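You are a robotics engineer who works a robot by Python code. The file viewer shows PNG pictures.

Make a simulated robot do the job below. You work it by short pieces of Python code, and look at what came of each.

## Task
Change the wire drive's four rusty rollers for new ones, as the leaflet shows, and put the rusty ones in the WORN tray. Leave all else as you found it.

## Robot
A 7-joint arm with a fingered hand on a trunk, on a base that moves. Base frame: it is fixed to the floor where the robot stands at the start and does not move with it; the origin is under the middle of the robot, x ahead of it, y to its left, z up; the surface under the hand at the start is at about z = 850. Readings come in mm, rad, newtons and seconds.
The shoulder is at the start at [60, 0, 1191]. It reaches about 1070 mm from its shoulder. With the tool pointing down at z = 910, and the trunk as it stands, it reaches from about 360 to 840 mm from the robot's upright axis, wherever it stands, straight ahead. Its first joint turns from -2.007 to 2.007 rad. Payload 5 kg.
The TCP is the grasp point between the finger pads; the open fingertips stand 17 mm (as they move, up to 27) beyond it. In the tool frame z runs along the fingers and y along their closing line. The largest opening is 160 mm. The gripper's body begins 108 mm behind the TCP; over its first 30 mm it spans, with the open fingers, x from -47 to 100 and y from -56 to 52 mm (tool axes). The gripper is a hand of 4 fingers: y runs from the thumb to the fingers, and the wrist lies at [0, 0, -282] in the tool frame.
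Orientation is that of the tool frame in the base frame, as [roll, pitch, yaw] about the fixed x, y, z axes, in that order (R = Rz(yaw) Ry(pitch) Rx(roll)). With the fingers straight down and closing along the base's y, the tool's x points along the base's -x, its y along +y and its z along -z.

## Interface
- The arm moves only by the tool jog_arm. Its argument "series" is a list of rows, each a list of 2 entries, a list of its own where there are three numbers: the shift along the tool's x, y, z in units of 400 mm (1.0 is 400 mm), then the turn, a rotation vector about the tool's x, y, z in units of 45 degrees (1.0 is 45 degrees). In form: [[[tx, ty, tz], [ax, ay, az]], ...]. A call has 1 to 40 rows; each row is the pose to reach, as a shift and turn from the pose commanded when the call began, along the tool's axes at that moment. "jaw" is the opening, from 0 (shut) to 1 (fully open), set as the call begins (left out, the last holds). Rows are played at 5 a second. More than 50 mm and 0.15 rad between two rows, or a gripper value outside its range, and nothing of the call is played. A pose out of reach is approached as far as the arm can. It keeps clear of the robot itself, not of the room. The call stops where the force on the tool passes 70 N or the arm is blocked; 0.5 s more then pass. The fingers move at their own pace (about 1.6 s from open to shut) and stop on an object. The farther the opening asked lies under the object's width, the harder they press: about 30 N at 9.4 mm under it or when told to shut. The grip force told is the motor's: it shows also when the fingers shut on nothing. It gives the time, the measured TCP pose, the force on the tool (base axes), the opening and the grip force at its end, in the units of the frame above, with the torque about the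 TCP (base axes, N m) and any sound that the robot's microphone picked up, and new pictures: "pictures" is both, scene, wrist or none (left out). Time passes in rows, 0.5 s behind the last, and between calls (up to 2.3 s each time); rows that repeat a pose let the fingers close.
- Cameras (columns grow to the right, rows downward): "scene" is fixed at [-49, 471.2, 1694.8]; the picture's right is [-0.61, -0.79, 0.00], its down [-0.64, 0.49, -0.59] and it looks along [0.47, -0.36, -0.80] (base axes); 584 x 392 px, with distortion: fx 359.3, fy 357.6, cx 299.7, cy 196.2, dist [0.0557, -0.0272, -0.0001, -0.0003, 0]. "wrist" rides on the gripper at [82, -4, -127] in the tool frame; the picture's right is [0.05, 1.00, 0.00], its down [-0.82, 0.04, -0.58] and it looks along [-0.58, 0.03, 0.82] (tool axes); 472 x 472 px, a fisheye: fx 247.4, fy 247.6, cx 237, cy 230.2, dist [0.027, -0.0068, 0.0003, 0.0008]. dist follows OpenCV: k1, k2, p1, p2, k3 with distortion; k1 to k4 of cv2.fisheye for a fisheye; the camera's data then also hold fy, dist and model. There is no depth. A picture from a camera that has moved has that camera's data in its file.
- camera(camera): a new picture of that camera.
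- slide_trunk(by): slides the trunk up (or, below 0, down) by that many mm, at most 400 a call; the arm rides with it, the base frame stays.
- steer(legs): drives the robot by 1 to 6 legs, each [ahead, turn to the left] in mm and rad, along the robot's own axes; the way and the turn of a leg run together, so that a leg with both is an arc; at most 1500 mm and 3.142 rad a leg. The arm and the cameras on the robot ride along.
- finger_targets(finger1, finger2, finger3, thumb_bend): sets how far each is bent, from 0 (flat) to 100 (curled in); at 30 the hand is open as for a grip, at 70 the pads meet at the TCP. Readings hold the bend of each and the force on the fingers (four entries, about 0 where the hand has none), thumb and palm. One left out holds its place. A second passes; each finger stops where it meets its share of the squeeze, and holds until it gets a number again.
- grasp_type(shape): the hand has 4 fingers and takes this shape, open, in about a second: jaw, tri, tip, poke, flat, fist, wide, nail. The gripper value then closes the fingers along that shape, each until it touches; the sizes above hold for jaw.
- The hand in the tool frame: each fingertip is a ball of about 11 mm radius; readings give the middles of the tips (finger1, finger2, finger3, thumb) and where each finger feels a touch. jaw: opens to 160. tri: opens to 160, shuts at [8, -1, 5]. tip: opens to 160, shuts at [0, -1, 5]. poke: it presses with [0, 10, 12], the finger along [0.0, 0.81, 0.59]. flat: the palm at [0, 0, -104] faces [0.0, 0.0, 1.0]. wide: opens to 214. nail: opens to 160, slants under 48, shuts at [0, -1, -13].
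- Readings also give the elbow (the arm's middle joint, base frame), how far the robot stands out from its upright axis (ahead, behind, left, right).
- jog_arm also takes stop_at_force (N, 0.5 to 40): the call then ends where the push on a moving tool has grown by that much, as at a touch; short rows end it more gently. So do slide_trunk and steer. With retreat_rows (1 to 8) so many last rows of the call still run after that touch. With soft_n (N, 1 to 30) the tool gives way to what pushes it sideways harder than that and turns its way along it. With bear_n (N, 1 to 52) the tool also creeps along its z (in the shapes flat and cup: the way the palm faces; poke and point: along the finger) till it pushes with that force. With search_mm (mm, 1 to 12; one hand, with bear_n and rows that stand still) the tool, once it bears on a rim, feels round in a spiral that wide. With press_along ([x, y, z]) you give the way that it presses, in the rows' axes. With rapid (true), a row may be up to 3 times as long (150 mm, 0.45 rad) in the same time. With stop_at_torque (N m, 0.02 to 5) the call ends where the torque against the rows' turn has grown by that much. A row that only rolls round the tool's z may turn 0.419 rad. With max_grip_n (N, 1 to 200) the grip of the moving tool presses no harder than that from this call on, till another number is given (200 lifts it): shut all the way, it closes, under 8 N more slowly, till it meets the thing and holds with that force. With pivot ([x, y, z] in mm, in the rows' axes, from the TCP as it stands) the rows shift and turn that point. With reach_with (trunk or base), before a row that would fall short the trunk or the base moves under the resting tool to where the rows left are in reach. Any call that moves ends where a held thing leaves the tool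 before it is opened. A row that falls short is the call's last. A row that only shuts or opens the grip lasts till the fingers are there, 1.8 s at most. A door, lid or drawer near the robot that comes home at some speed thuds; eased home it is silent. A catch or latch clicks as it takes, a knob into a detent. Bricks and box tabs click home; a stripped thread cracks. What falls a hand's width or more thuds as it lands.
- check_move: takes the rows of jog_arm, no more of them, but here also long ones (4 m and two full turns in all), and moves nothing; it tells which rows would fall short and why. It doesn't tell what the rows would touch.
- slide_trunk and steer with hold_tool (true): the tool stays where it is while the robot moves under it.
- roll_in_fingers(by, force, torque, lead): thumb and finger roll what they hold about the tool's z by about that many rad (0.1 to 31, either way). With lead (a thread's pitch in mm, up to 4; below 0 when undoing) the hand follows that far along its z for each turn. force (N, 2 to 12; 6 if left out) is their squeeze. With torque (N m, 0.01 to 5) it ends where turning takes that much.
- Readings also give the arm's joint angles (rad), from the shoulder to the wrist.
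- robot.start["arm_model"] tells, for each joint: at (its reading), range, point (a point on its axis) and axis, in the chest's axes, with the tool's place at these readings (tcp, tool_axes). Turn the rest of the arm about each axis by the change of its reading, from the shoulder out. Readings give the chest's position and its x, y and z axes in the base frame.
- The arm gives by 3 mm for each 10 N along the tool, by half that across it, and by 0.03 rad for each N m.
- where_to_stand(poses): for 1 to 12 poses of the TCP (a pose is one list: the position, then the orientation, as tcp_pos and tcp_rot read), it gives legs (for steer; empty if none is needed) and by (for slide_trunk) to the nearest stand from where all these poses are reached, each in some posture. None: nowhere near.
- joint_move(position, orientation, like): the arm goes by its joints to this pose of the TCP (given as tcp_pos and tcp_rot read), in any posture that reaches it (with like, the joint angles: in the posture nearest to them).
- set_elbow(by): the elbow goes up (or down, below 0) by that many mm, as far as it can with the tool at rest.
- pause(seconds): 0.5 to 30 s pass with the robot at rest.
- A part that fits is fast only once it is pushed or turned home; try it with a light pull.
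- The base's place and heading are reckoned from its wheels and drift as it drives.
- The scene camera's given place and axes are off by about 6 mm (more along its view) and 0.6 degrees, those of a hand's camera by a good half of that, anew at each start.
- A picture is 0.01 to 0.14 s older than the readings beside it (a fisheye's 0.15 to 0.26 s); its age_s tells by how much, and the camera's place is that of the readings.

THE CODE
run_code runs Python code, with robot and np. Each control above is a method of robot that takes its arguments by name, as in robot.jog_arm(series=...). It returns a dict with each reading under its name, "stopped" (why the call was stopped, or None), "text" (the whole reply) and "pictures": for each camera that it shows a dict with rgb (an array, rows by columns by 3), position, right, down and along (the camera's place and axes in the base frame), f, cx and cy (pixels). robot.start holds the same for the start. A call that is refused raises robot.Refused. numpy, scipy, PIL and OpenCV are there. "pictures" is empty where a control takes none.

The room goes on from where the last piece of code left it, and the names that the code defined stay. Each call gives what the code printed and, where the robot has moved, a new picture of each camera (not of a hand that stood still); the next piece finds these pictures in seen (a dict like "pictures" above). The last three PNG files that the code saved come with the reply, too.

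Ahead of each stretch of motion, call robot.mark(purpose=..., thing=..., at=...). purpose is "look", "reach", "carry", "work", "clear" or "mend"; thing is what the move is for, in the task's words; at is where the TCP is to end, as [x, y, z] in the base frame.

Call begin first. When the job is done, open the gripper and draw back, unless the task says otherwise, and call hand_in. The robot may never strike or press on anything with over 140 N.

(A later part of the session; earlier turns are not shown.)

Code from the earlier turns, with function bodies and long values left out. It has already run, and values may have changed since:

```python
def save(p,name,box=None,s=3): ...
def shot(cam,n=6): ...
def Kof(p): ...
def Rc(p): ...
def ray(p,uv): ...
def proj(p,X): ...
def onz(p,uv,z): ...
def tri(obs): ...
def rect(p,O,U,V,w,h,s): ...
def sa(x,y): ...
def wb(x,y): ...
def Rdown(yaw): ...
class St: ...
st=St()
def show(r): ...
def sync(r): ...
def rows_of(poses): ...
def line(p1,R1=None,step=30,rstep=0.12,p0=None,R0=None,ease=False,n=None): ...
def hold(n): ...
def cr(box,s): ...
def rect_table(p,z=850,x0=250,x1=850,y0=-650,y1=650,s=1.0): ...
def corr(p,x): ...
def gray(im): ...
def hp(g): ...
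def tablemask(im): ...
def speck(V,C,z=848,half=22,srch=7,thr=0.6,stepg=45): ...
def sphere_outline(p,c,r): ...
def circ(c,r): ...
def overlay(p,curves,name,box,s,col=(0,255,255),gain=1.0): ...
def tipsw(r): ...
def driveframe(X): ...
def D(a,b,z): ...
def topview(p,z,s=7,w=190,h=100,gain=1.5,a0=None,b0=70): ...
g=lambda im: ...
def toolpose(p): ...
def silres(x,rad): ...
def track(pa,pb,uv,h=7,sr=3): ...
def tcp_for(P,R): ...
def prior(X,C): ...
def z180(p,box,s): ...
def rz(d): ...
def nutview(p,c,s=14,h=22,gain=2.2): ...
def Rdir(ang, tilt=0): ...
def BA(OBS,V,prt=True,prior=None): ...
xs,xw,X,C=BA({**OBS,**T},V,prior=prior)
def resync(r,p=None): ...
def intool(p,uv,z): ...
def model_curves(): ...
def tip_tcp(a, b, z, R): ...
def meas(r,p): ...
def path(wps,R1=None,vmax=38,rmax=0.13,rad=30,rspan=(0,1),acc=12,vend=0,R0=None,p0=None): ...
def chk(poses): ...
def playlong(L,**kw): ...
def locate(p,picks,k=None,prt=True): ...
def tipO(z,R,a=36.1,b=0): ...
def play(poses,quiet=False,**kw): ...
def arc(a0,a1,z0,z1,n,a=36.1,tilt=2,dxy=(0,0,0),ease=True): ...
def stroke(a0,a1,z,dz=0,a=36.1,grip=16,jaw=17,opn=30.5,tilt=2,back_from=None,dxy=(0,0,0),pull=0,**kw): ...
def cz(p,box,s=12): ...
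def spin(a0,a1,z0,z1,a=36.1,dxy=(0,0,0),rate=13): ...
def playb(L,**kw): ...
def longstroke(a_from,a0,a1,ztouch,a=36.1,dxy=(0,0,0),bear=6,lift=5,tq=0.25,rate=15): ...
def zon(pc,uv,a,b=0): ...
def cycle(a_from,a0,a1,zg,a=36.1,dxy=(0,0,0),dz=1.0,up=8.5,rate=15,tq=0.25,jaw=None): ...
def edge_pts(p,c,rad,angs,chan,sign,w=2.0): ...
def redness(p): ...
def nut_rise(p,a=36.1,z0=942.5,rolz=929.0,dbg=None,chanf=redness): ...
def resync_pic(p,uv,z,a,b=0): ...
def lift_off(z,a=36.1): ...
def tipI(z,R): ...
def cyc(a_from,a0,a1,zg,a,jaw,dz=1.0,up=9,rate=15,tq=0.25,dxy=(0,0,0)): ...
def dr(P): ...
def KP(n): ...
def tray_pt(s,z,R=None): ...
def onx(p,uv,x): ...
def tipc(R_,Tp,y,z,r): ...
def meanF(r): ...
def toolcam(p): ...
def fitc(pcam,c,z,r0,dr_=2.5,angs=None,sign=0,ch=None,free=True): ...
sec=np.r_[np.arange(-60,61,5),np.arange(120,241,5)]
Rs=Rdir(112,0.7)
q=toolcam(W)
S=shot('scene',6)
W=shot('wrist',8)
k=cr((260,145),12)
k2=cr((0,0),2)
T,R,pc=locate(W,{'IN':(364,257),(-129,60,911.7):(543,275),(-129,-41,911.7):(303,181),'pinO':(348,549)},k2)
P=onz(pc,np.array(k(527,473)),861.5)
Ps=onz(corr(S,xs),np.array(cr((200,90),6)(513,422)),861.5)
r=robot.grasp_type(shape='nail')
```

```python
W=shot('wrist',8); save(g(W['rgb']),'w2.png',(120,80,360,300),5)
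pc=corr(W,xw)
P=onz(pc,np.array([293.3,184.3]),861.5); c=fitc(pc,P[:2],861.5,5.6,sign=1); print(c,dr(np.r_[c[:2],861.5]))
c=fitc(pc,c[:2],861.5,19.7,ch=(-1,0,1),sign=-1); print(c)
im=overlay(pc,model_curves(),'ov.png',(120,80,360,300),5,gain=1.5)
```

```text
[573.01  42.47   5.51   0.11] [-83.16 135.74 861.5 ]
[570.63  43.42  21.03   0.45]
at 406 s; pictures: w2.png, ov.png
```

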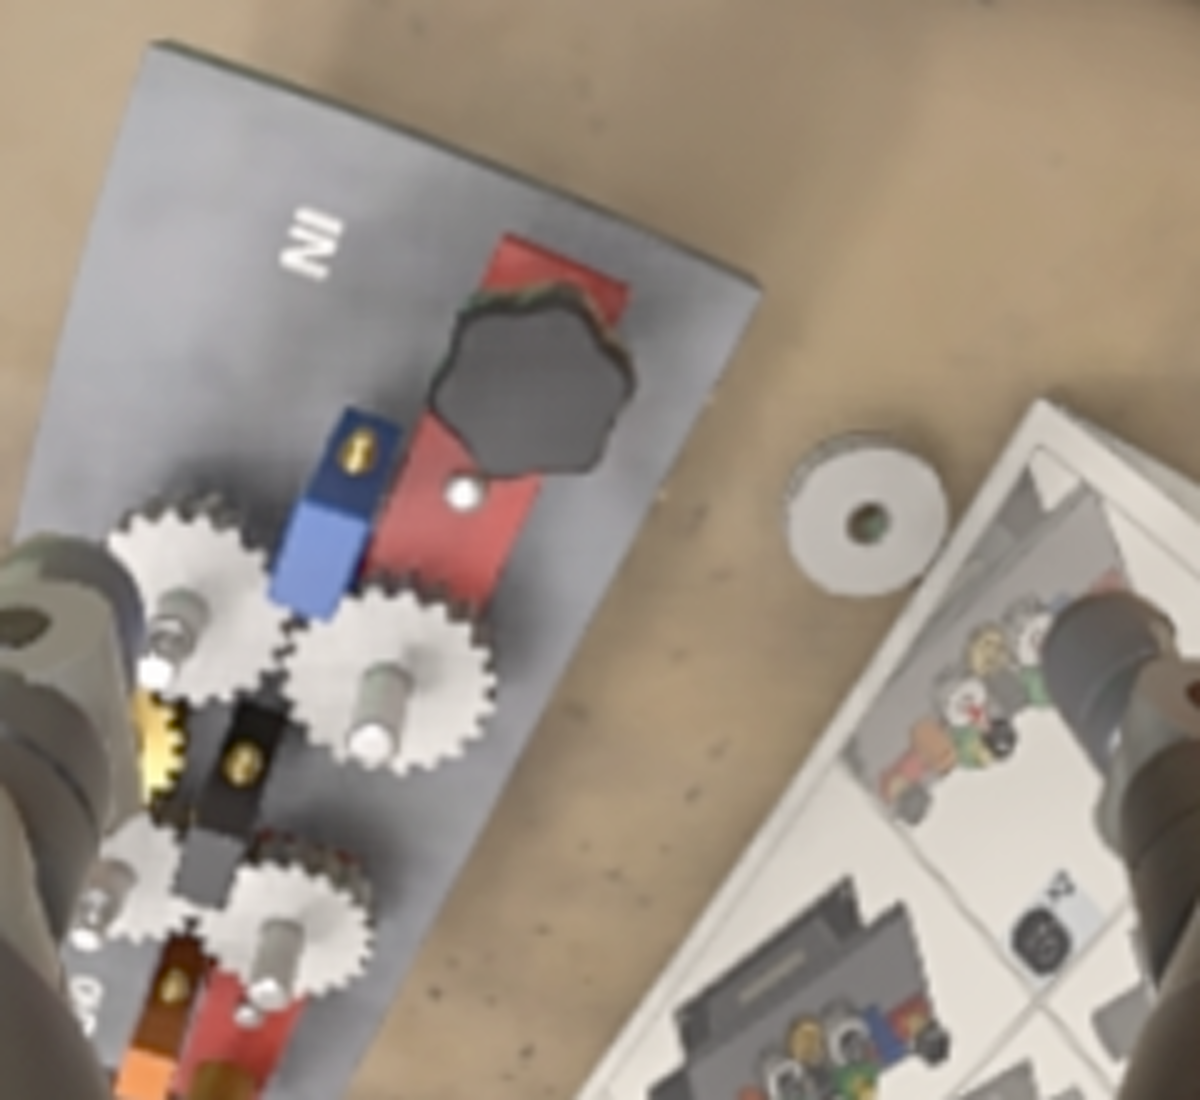

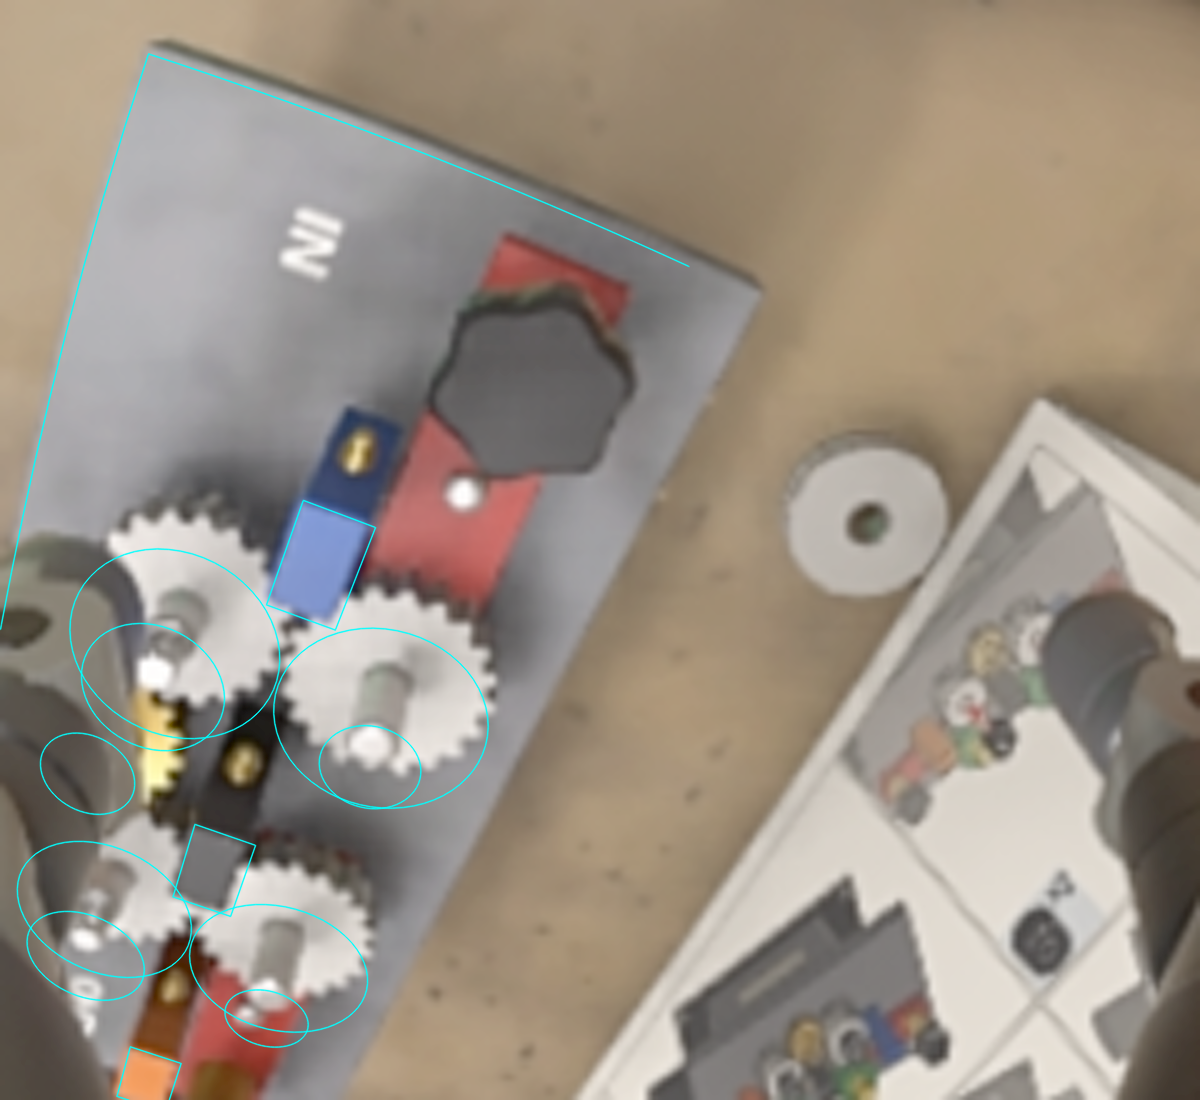

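```python
s1=np.array([573.0,42.5,0]); Rn=Rdir(180,0)
hv=s1+[0,0,895]
L=path([s1+[0,0,990],hv],Rn,rspan=(0,0.5),rad=30,vmax=25,acc=9)
print(len(L)); chk(L)
r=play(L+[L[-1]]*2,jaw=48/160)
print(r['fingertips'],r['bend'])
W=shot('wrist',8); save(g(W['rgb']),'w.png',None,2); save(g(W['rgb']),'w2.png',(120,130,360,280),6)
S=shot('scene',6); save(g(S['rgb']),'s.png',(220,70,360,200),8)
```

```text
15
check: every row is in reach
fingertips at the last pose, as now bent (base frame): [[512.0, 154.0, 912.0], [551.0, 128.0, 890.0], [570.0, 170.0, 912.0], [598.0, -44.0, 891.0]]
t 409.3 pos [575.2  44.7 896.4] rpy [-0.15 -0.23 15.22] F [-0.2  0.1  0.6] T [-0.01  0.    0.01] w 48.7 gf 0.1 ff [0.0, 0.0, 0.1, 0.0, 0.1, 0.1] stop None
   | mean force: [0.38, -0.11, -0.2]
   | joints allow a turn about the tool's z of: [6.283, -1.745]
[[30.1, 119.4, -9.7], [0.1, 34.9, -12.1], [-29.7, 124.2, -13.2], [0.2, -37.0, -14.0]] [5.0, 62.0, 1.0, 44.0]
at 409 s; pictures: scene, wrist, w.png, w2.png, s.png
```

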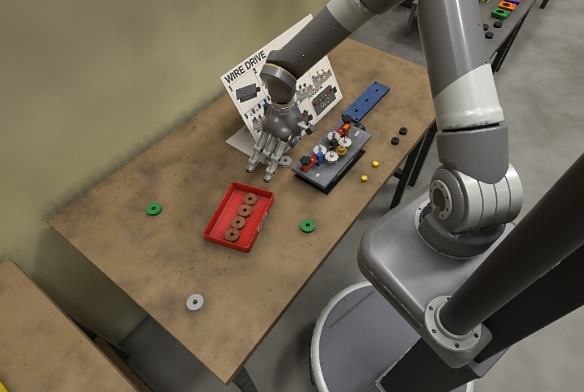

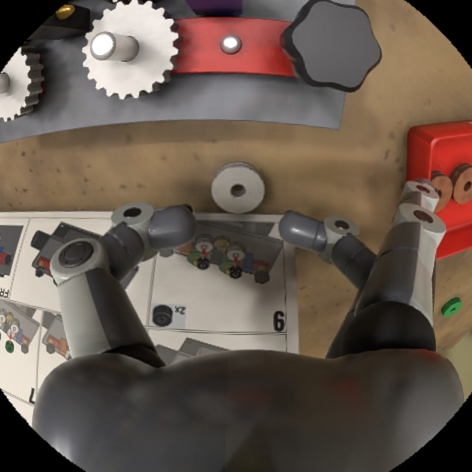

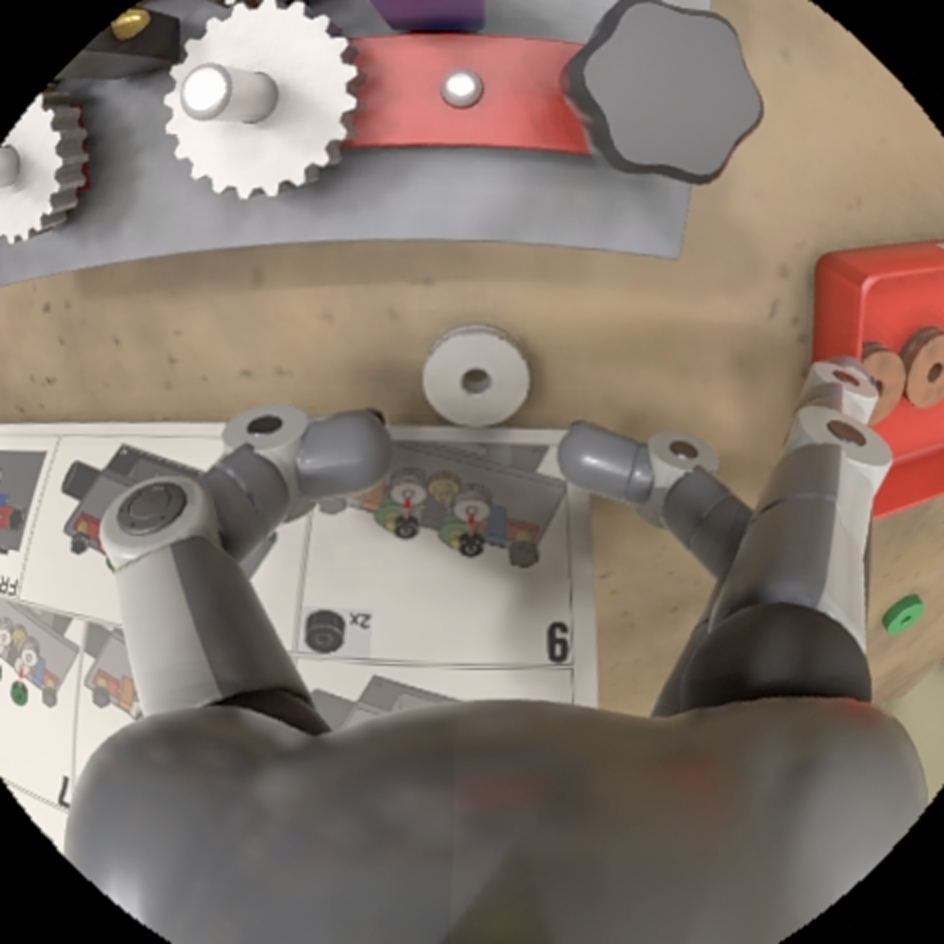

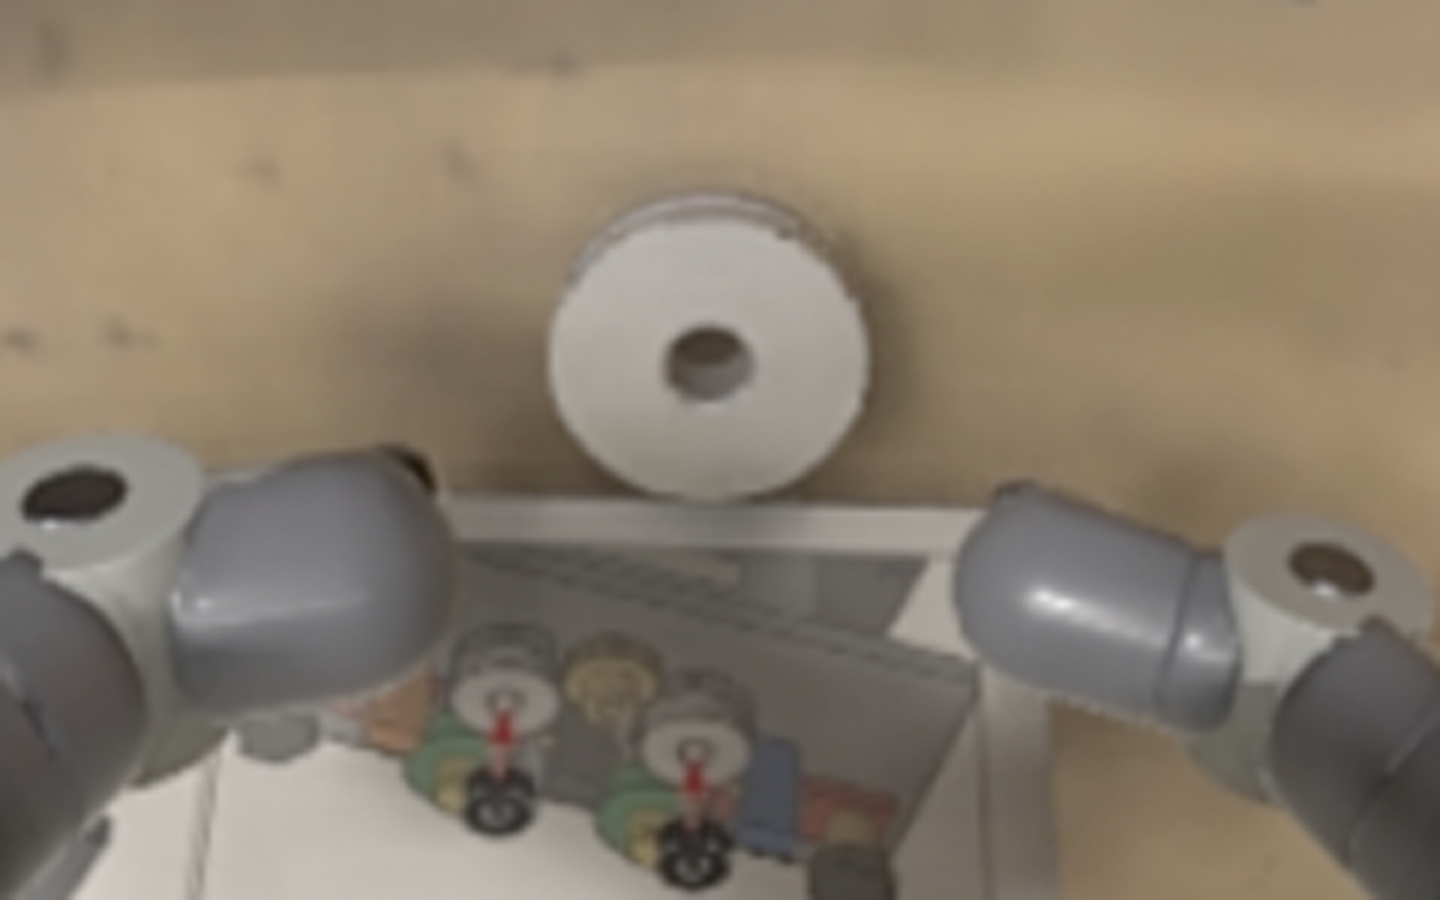

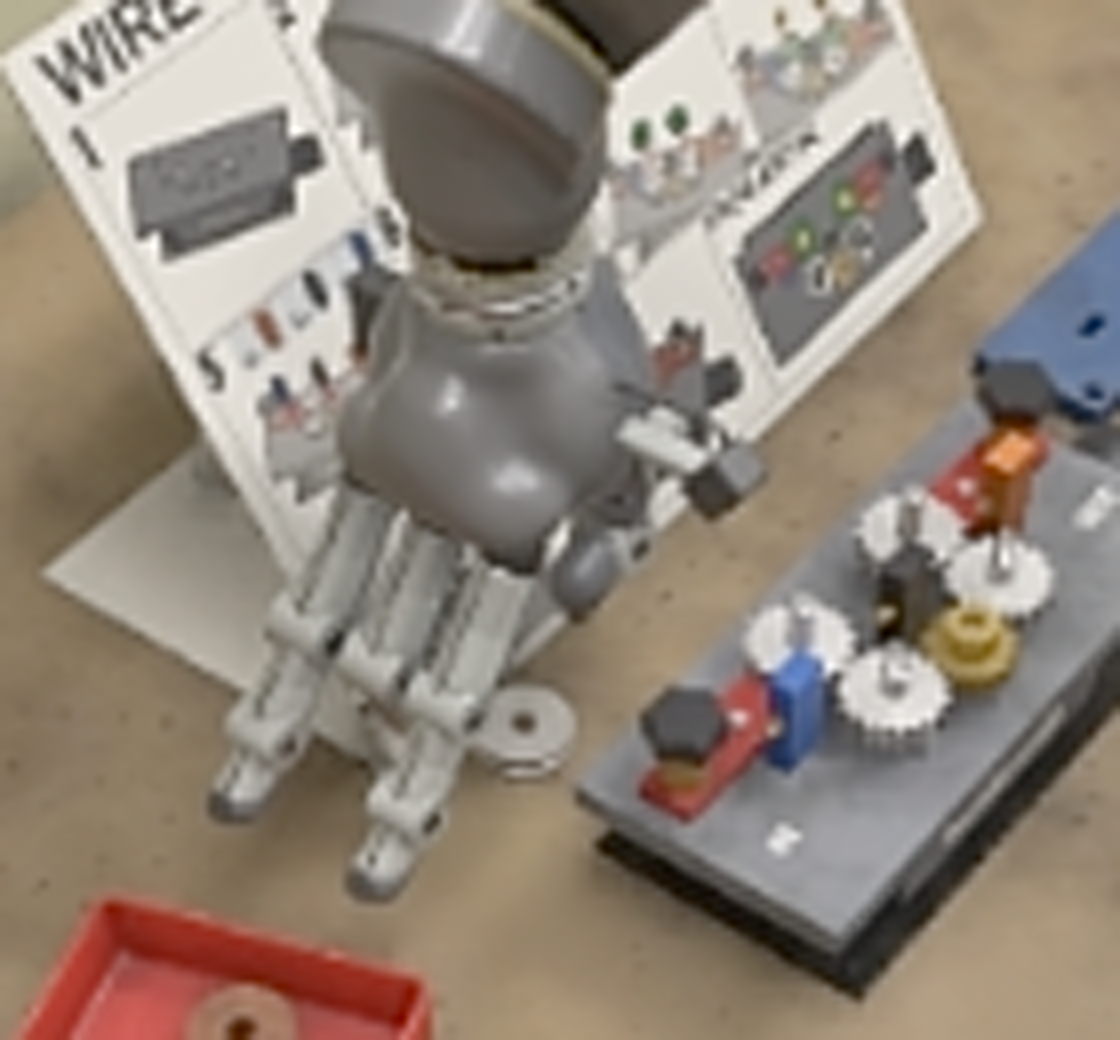

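```python
k=cr((120,130),6)
for n,q_,xs_ in[('thumb nail',(428,465),(0,3,5)),('finger nail',(1003,487),(0,3,5)),('thumb ball in',(456,575),(0,)),('finger ball in',(955,580),(0,)),('thumb knuckle',(75,493),(13,)),('finger knuckle',(1332,568),(10.5,))]:
    print(n,[onx(W,k(*q_),x).round(1).tolist() for x in xs_])
q=toolcam(W)
for z in(32,34,36): print(z,fitc(q,(0,0),z,19.7,sign=-1,angs=np.r_[np.arange(60,150,5),np.arange(210,301,5)]),fitc(q,(0,0),z,5.6,sign=1))
print(st.p)
```

```text
thumb nail [[0.0, -31.2, 8.4], [3.0, -30.2, 3.3], [5.0, -29.5, -0.1]]
finger nail [[0.0, 32.6, 8.5], [3.0, 31.3, 3.5], [5.0, 30.4, 0.1]]
thumb ball in [[0.0, -25.0, -12.6]]
finger ball in [[0.0, 24.5, -10.2]]
thumb knuckle [[13.0, -59.6, -20.2]]
finger knuckle [[10.5, 58.7, -20.9]]
32 [ 1.65 -0.44 19.47  0.07] [ 1.7  -0.52  5.29  0.19]
34 [ 0.63 -0.4  19.7   0.1 ] [ 0.71 -0.51  5.36  0.15]
36 [-0.36 -0.38 19.93  0.09] [-0.28 -0.46  5.43  0.16]
[573.   42.5 895. ]
at 409 s; pictures: none, as the robot has not moved
```

```python
e=st.p+st.R.apply([0.5,-0.8,0])
r=play(line(np.r_[e[:2],864],n=5,ease=True),stop_at_force=3,quiet=True)
if not r['stopped']:
    r=play(line(np.r_[e[:2],848],n=7),stop_at_force=2)
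print(r['fingertips'],st.p)
W=shot('wrist',8); save(g(W['rgb']),'w.png',None,2); save(g(W['rgb']),'w2.png',(150,150,330,270),8)
q=toolcam(W)
for z in(-12,-10,-8): print(z,fitc(q,(0,0),z,19.7,sign=-1,angs=np.r_[np.arange(-60,61,5),np.arange(120,241,5)]),fitc(q,(0,0),z,5.6,sign=1))
```

```text
t 411.2 pos [573.1  42.2 866.3] F [ 0.2 -0.6  0.6] Tz 0.0 w 48.7 ff [0.1, 0.1, 0.0, 0.1, 0.0, 0.0] None None []
t 413.1 pos [574.5  42.6 850. ] rpy [-0.03 -0.17 15.22] F [0.4 0.3 1.2] T [ 0.05  0.03 -0.05] w 48.7 gf 0.0 ff [0.5, 0.0, 0.0, 0.0, 0.0, 0.1] stop None
   | touch: [[29.7, 119.5, -0.4], -, -, -]
   | joints allow a turn about the tool's z of: [6.109, -1.745]
[[30.1, 119.4, -9.7], [0.1, 34.9, -12.1], [-29.7, 124.2, -13.2], [0.2, -37.0, -14.0]] [572.73  41.6  848.  ]
-12 [-0.02  0.62 19.73  0.13] [0.1  0.49 5.42 0.22]
-10 [-1.4   0.69 20.09  0.1 ] [-1.28  0.56  5.51  0.22]
-8 [-2.77  0.76 20.4   0.1 ] [-2.65  0.64  5.61  0.26]
at 413 s; pictures: scene, wrist, w.png, w2.png
```

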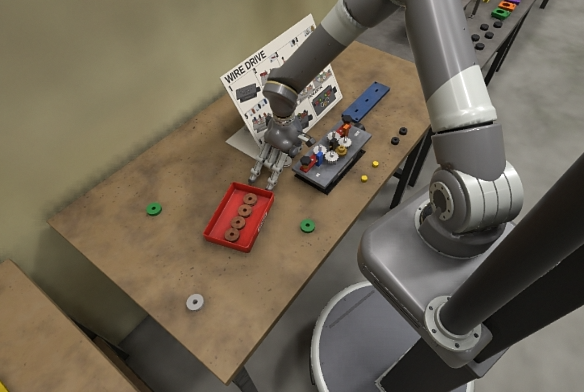

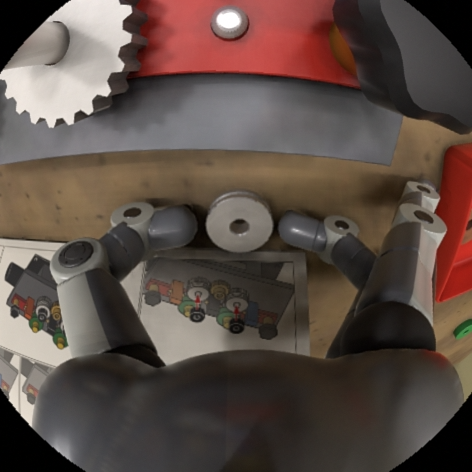

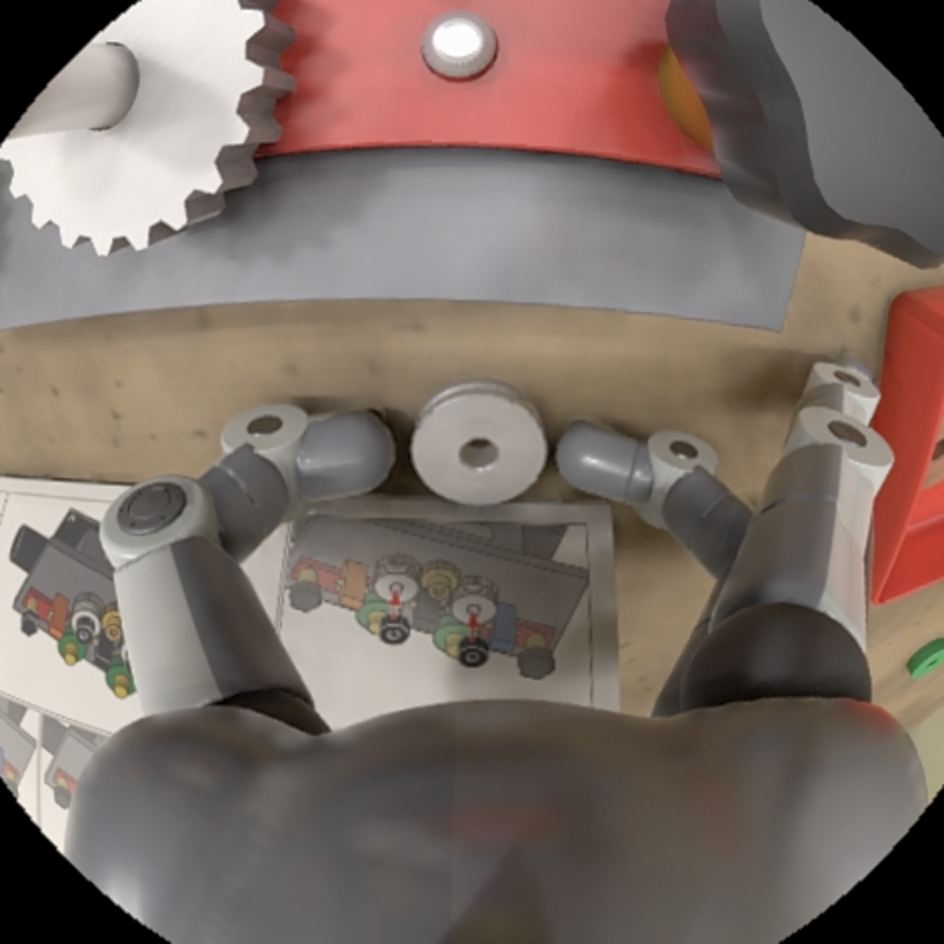

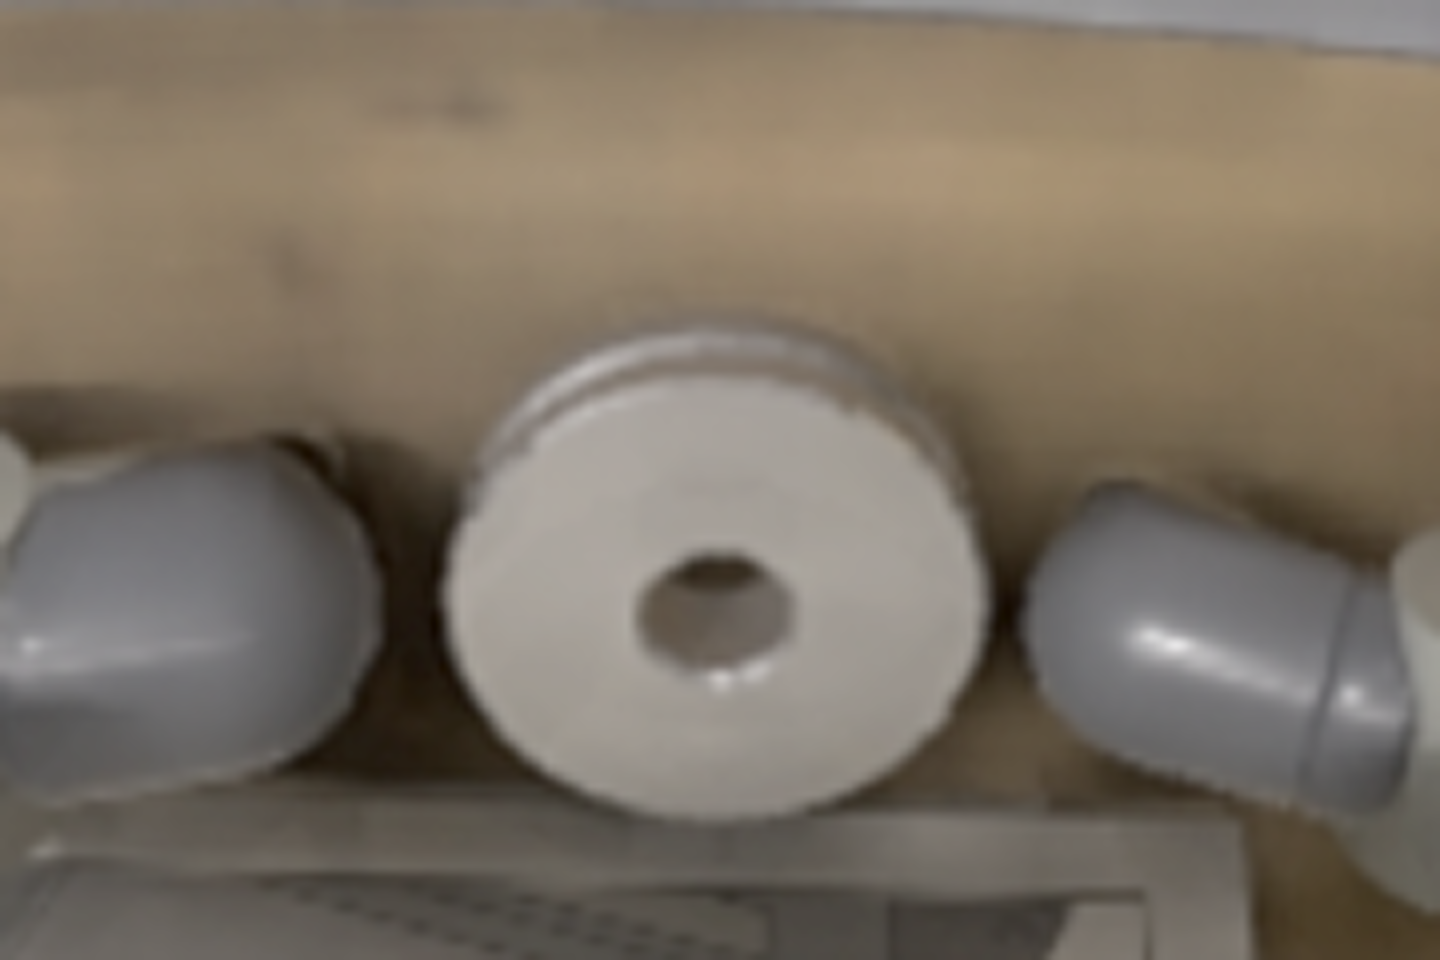

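```python
Rn1=Rdir(180,0.5)
r=play(line(st.p+[0,0,-3],Rn1,n=3)+[(st.p+[0,0,-3],Rn1)]*2,stop_at_force=3.5)
print(r['fingertips'],st.p)
W=shot('wrist',8); q=toolcam(W)
for z in(-14,-13,-12): print(z,fitc(q,(0,0),z,19.7,sign=-1,angs=np.r_[np.arange(-60,61,5),np.arange(120,241,5)]),fitc(q,(0,0),z,5.6,sign=1))
```

```text
t 414.4 pos [574.1  43.3 849.3] rpy [ 0.44  0.11 15.62] F [-0.8 -0.4  0.5] T [ 0.09  0.01 -0.01] w 48.3 gf 0.0 ff [0.2, 0.7, 0.0, 0.0, 0.1, 0.1] stop stopped in row 4: the force on the tool changed by as much as was asked; the commanded pose now lies on the row's line, as far along as the tool got
   | touch: [-, [-1.9, 29.3, -1.2], -, -]
   | joints allow a turn about the tool's z of: [6.109, -1.745]
   | stopped in row 4: the force on the tool changed by as much as was asked; the commanded pose now lies on the row's line, as far along as the tool got
[[30.1, 119.4, -9.7], [0.1, 34.9, -12.1], [-29.7, 124.2, -13.2], [0.2, -37.0, -14.0]] [572.73  41.6  847.9 ]
-14 [ 1.08 -0.28 19.64  0.06] [ 1.25 -0.3   5.35  0.24]
-13 [ 0.38 -0.26 19.8   0.09] [ 0.56 -0.26  5.41  0.22]
-12 [-0.31 -0.24 19.97  0.08] [-0.13 -0.24  5.44  0.24]
at 414 s; pictures: scene, wrist
```

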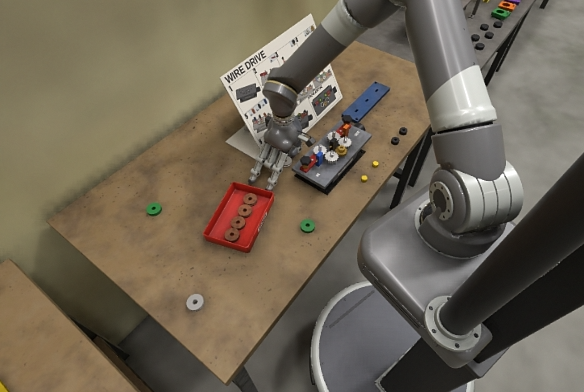

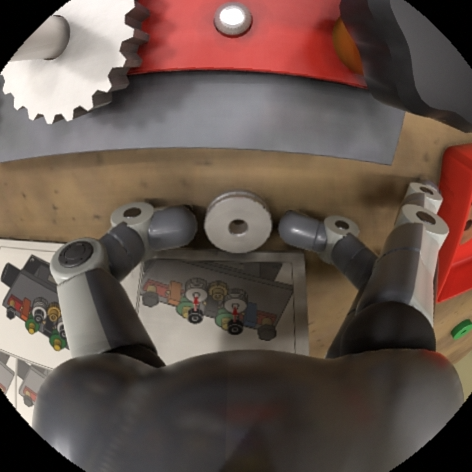

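```python
Rn1=Rdir(180,1.0)
e=st.p+st.R.apply([0.4,0,0])+[0,0,-0.8]
r=play([(e,Rn1)]*6,jaw=15/160,max_grip_n=8)
print(r['fingertips'],r['bend'])
Wg=shot('wrist',8); q=toolcam(Wg); save(g(Wg['rgb']),'w2.png',(150,150,330,270),8)
for z in(-14,-13,-12): print(z,fitc(q,(0,0),z,19.7,sign=-1,angs=sec),fitc(q,(0,0),z,5.6,sign=1))
```

```text
t 416.0 pos [573.8  45.2 849.9] rpy [ 2.21  0.06 15.68] F [-1.4  2.7  5.1] T [ 0.62  0.2  -0.02] w 35.1 gf 8.2 ff [2.8, 6.6, 2.7, 0.0, 7.2, 0.0] stop None
   | mean force: [0.04, 1.32, 3.82]
   | touch: [[31.0, 110.8, 4.5], [-0.4, 19.9, -12.4], [-30.2, 111.5, 4.2], [-1.0, -20.6, -12.5]]
   | joints allow a turn about the tool's z of: [6.283, -1.745]
[[29.8, 111.8, -4.8], [-0.1, 28.1, -12.8], [-30.4, 113.1, -5.1], [-0.6, -32.1, -13.4]] [13.0, 66.0, 11.0, 51.0]
-14 [ 0.82 -0.55 19.58  0.11] [ 0.93 -0.71  5.38  0.19]
-13 [ 0.12 -0.54 19.77  0.12] [ 0.24 -0.68  5.42  0.22]
-12 [-0.55 -0.51 19.93  0.1 ] [-0.45 -0.66  5.48  0.19]
at 416 s; pictures: scene, wrist, w2.png
```

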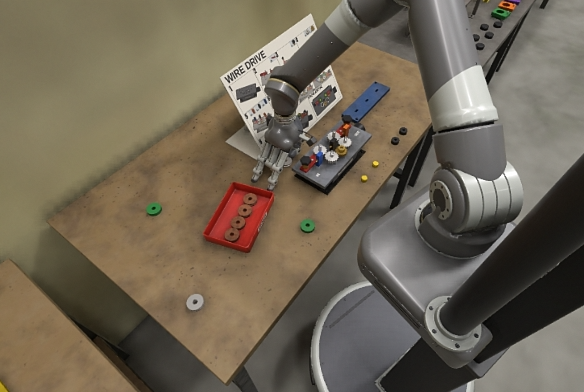

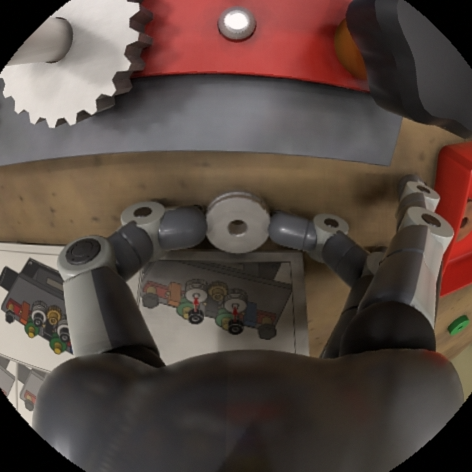

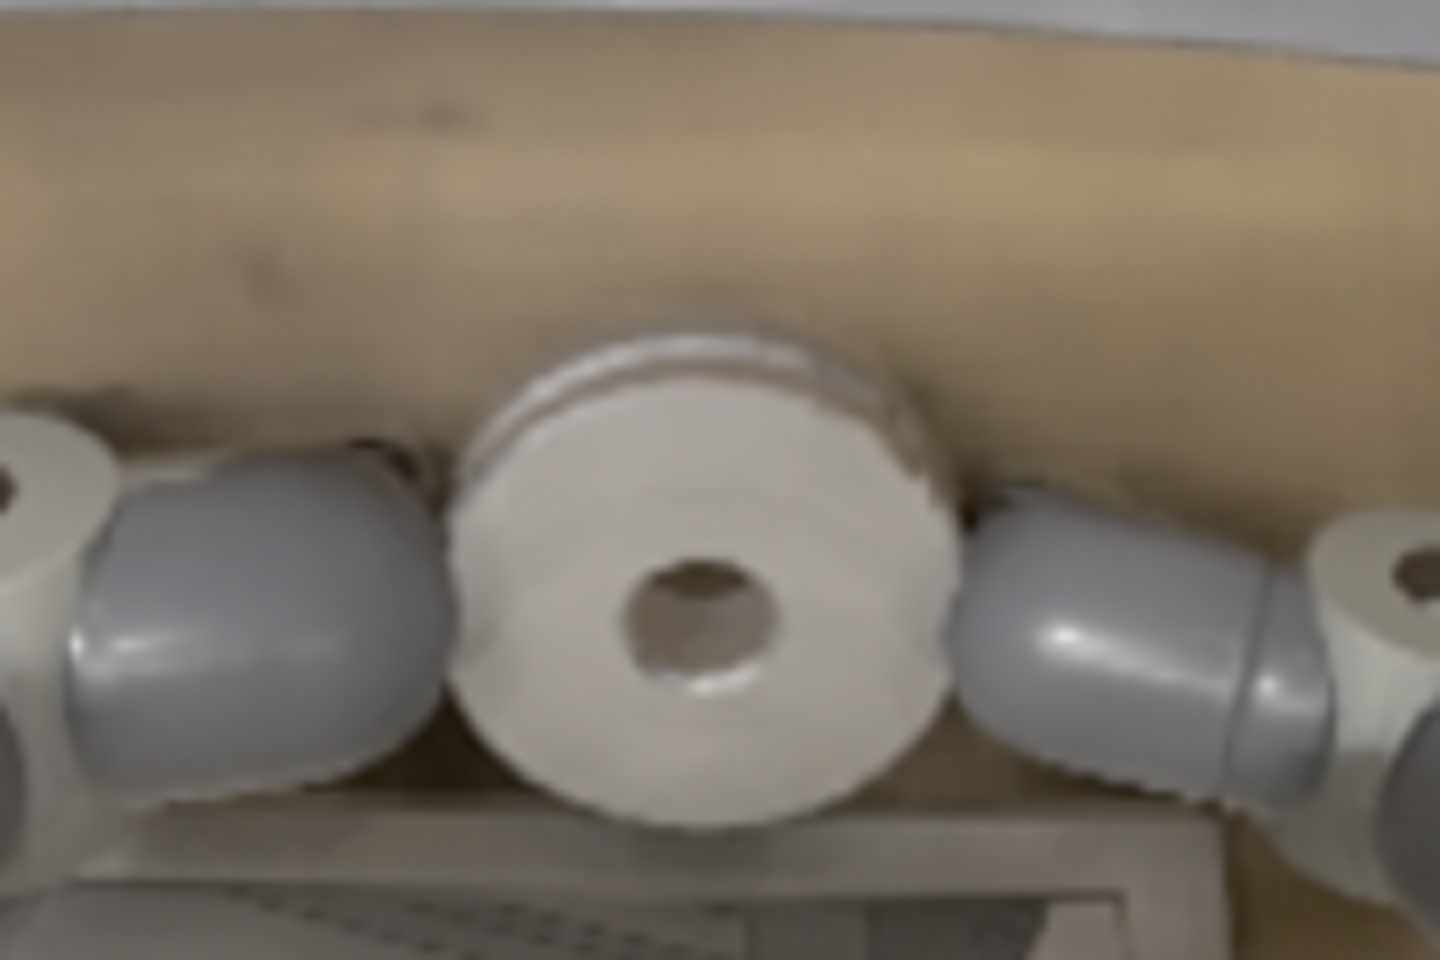

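```python
r=play(line(st.p+[0,0,22],n=4),quiet=True)
Wa=shot('wrist',6); q=toolcam(Wa); print(fitc(q,(0,0),-13,19.7,sign=-1,angs=sec),fitc(q,(0,0),-13,5.5,sign=1))
r=play(line(st.p+[0,0,14],n=7)+[(st.p+[0,0,14],st.R)]*2)
Wb=shot('wrist',6); q=toolcam(Wb); print(fitc(q,(0,0),-13,19.7,sign=-1,angs=sec),fitc(q,(0,0),-13,5.5,sign=1))
print(r['fingertips'])
save(g(Wb['rgb']),'w2.png',(150,150,330,270),8)
```

```text
t 417.4 pos [574.8  41.5 870.7] F [ 0.2  0.1 -0.5] Tz 0.05 w 34.7 ff [0.0, 6.6, 0.0, 0.0, 6.5, 0.0] [None, [0.6, 20.6, -12.1], None, [-1.8, -20.3, -13.1]] None []
[ 0.19 -0.65 19.79  0.19] [ 0.25 -0.74  5.41  0.22]
t 419.3 pos [574.9  43.5 884.2] rpy [ 1.24  0.17 15.68] F [-0.9 -0.5 -1.5] T [ 0.03 -0.01  0.01] w 34.7 gf 8.3 ff [0.0, 6.5, 0.0, 0.0, 6.5, 0.1] stop None
   | mean force: [-0.24, -0.07, -0.56]
   | touch: [-, [-0.5, 20.4, -11.4], -, [-1.2, -20.1, -12.7]]
   | joints allow a turn about the tool's z of: [6.283, -1.745]
[ 0.16 -0.57 19.76  0.15] [ 0.34 -0.66  5.38  0.19]
[[29.7, 97.5, 4.2], [-0.1, 28.1, -12.8], [-29.8, 108.0, -2.4], [-0.6, -32.1, -13.4]]
at 419 s; pictures: scene, wrist, w2.png
```

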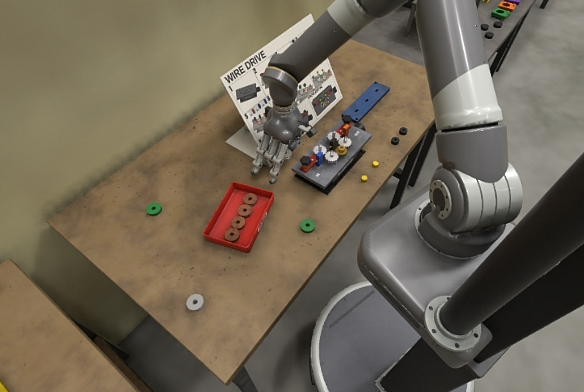

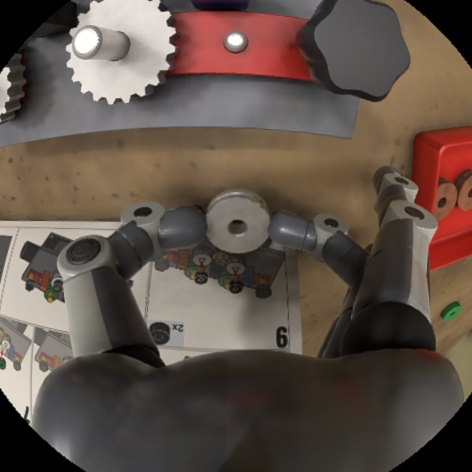

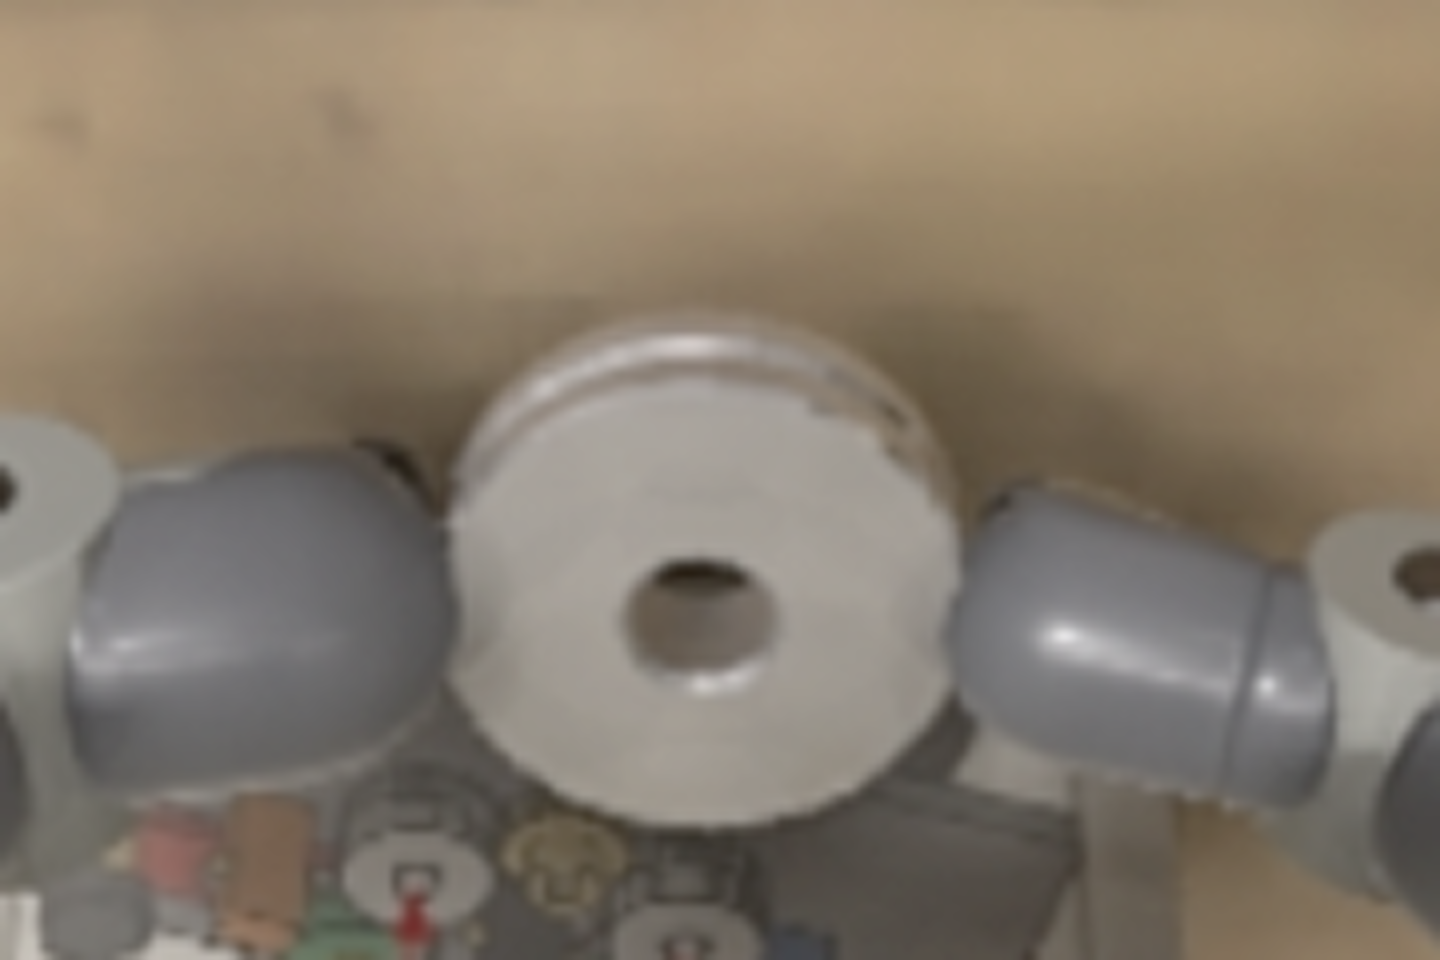

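```python
Rs=Rdir(112,1.5); hole=np.array([0.25,-0.65,-13])
def over(a,b,z,R,h): 
    p=D(a,b,0)-R.apply(h); p[2]=z; return p
robot.mark(purpose='carry',thing='new silver drive roller to the OUT shaft',at=over(36.1,0,929,Rs,hole+[0,0,6]).round(1).tolist())
hv=over(36.1,0,958,Rs,hole+[0,0,6])
L=path([np.r_[st.p[:2],988],hv+[0,0,30],hv],Rs,rad=25,vmax=28,acc=9,rspan=(0.25,0.85))
r=play(L+[L[-1]]*2)
W=shot('wrist',10); save(g(W['rgb']),'w2.png',(130,70,390,290),5)
q=toolcam(W)
print('held',fitc(q,(0,0),-13,19.7,sign=-1,angs=sec),fitc(q,(0,0),-13,5.5,sign=1),r['fingertips'])
```

```text
t 423.4 pos [ 477.8 -108.1  956.7] rpy [  1.52   0.52 -52.29] F [ 0.9 -0.3 -1.1] T [ 0.02 -0.01 -0.01] w 34.7 gf 8.1 ff [0.0, 6.6, 0.0, 0.0, 6.5, 0.0] stop None
   | mean force: [0.02, 0.02, -1.16]
   | touch: [-, [0.0, 19.9, -12.2], -, [-2.0, -20.2, -13.0]]
   | joints allow a turn about the tool's z of: [6.109, -2.618]
held [-0.33 -0.36 19.35  0.15] [-0.31 -0.57  5.85  0.13] [[29.7, 97.5, 4.2], [-0.1, 28.1, -12.8], [-29.8, 108.0, -2.4], [-0.6, -32.1, -13.4]]
at 423 s; pictures: scene, wrist, w2.png
```

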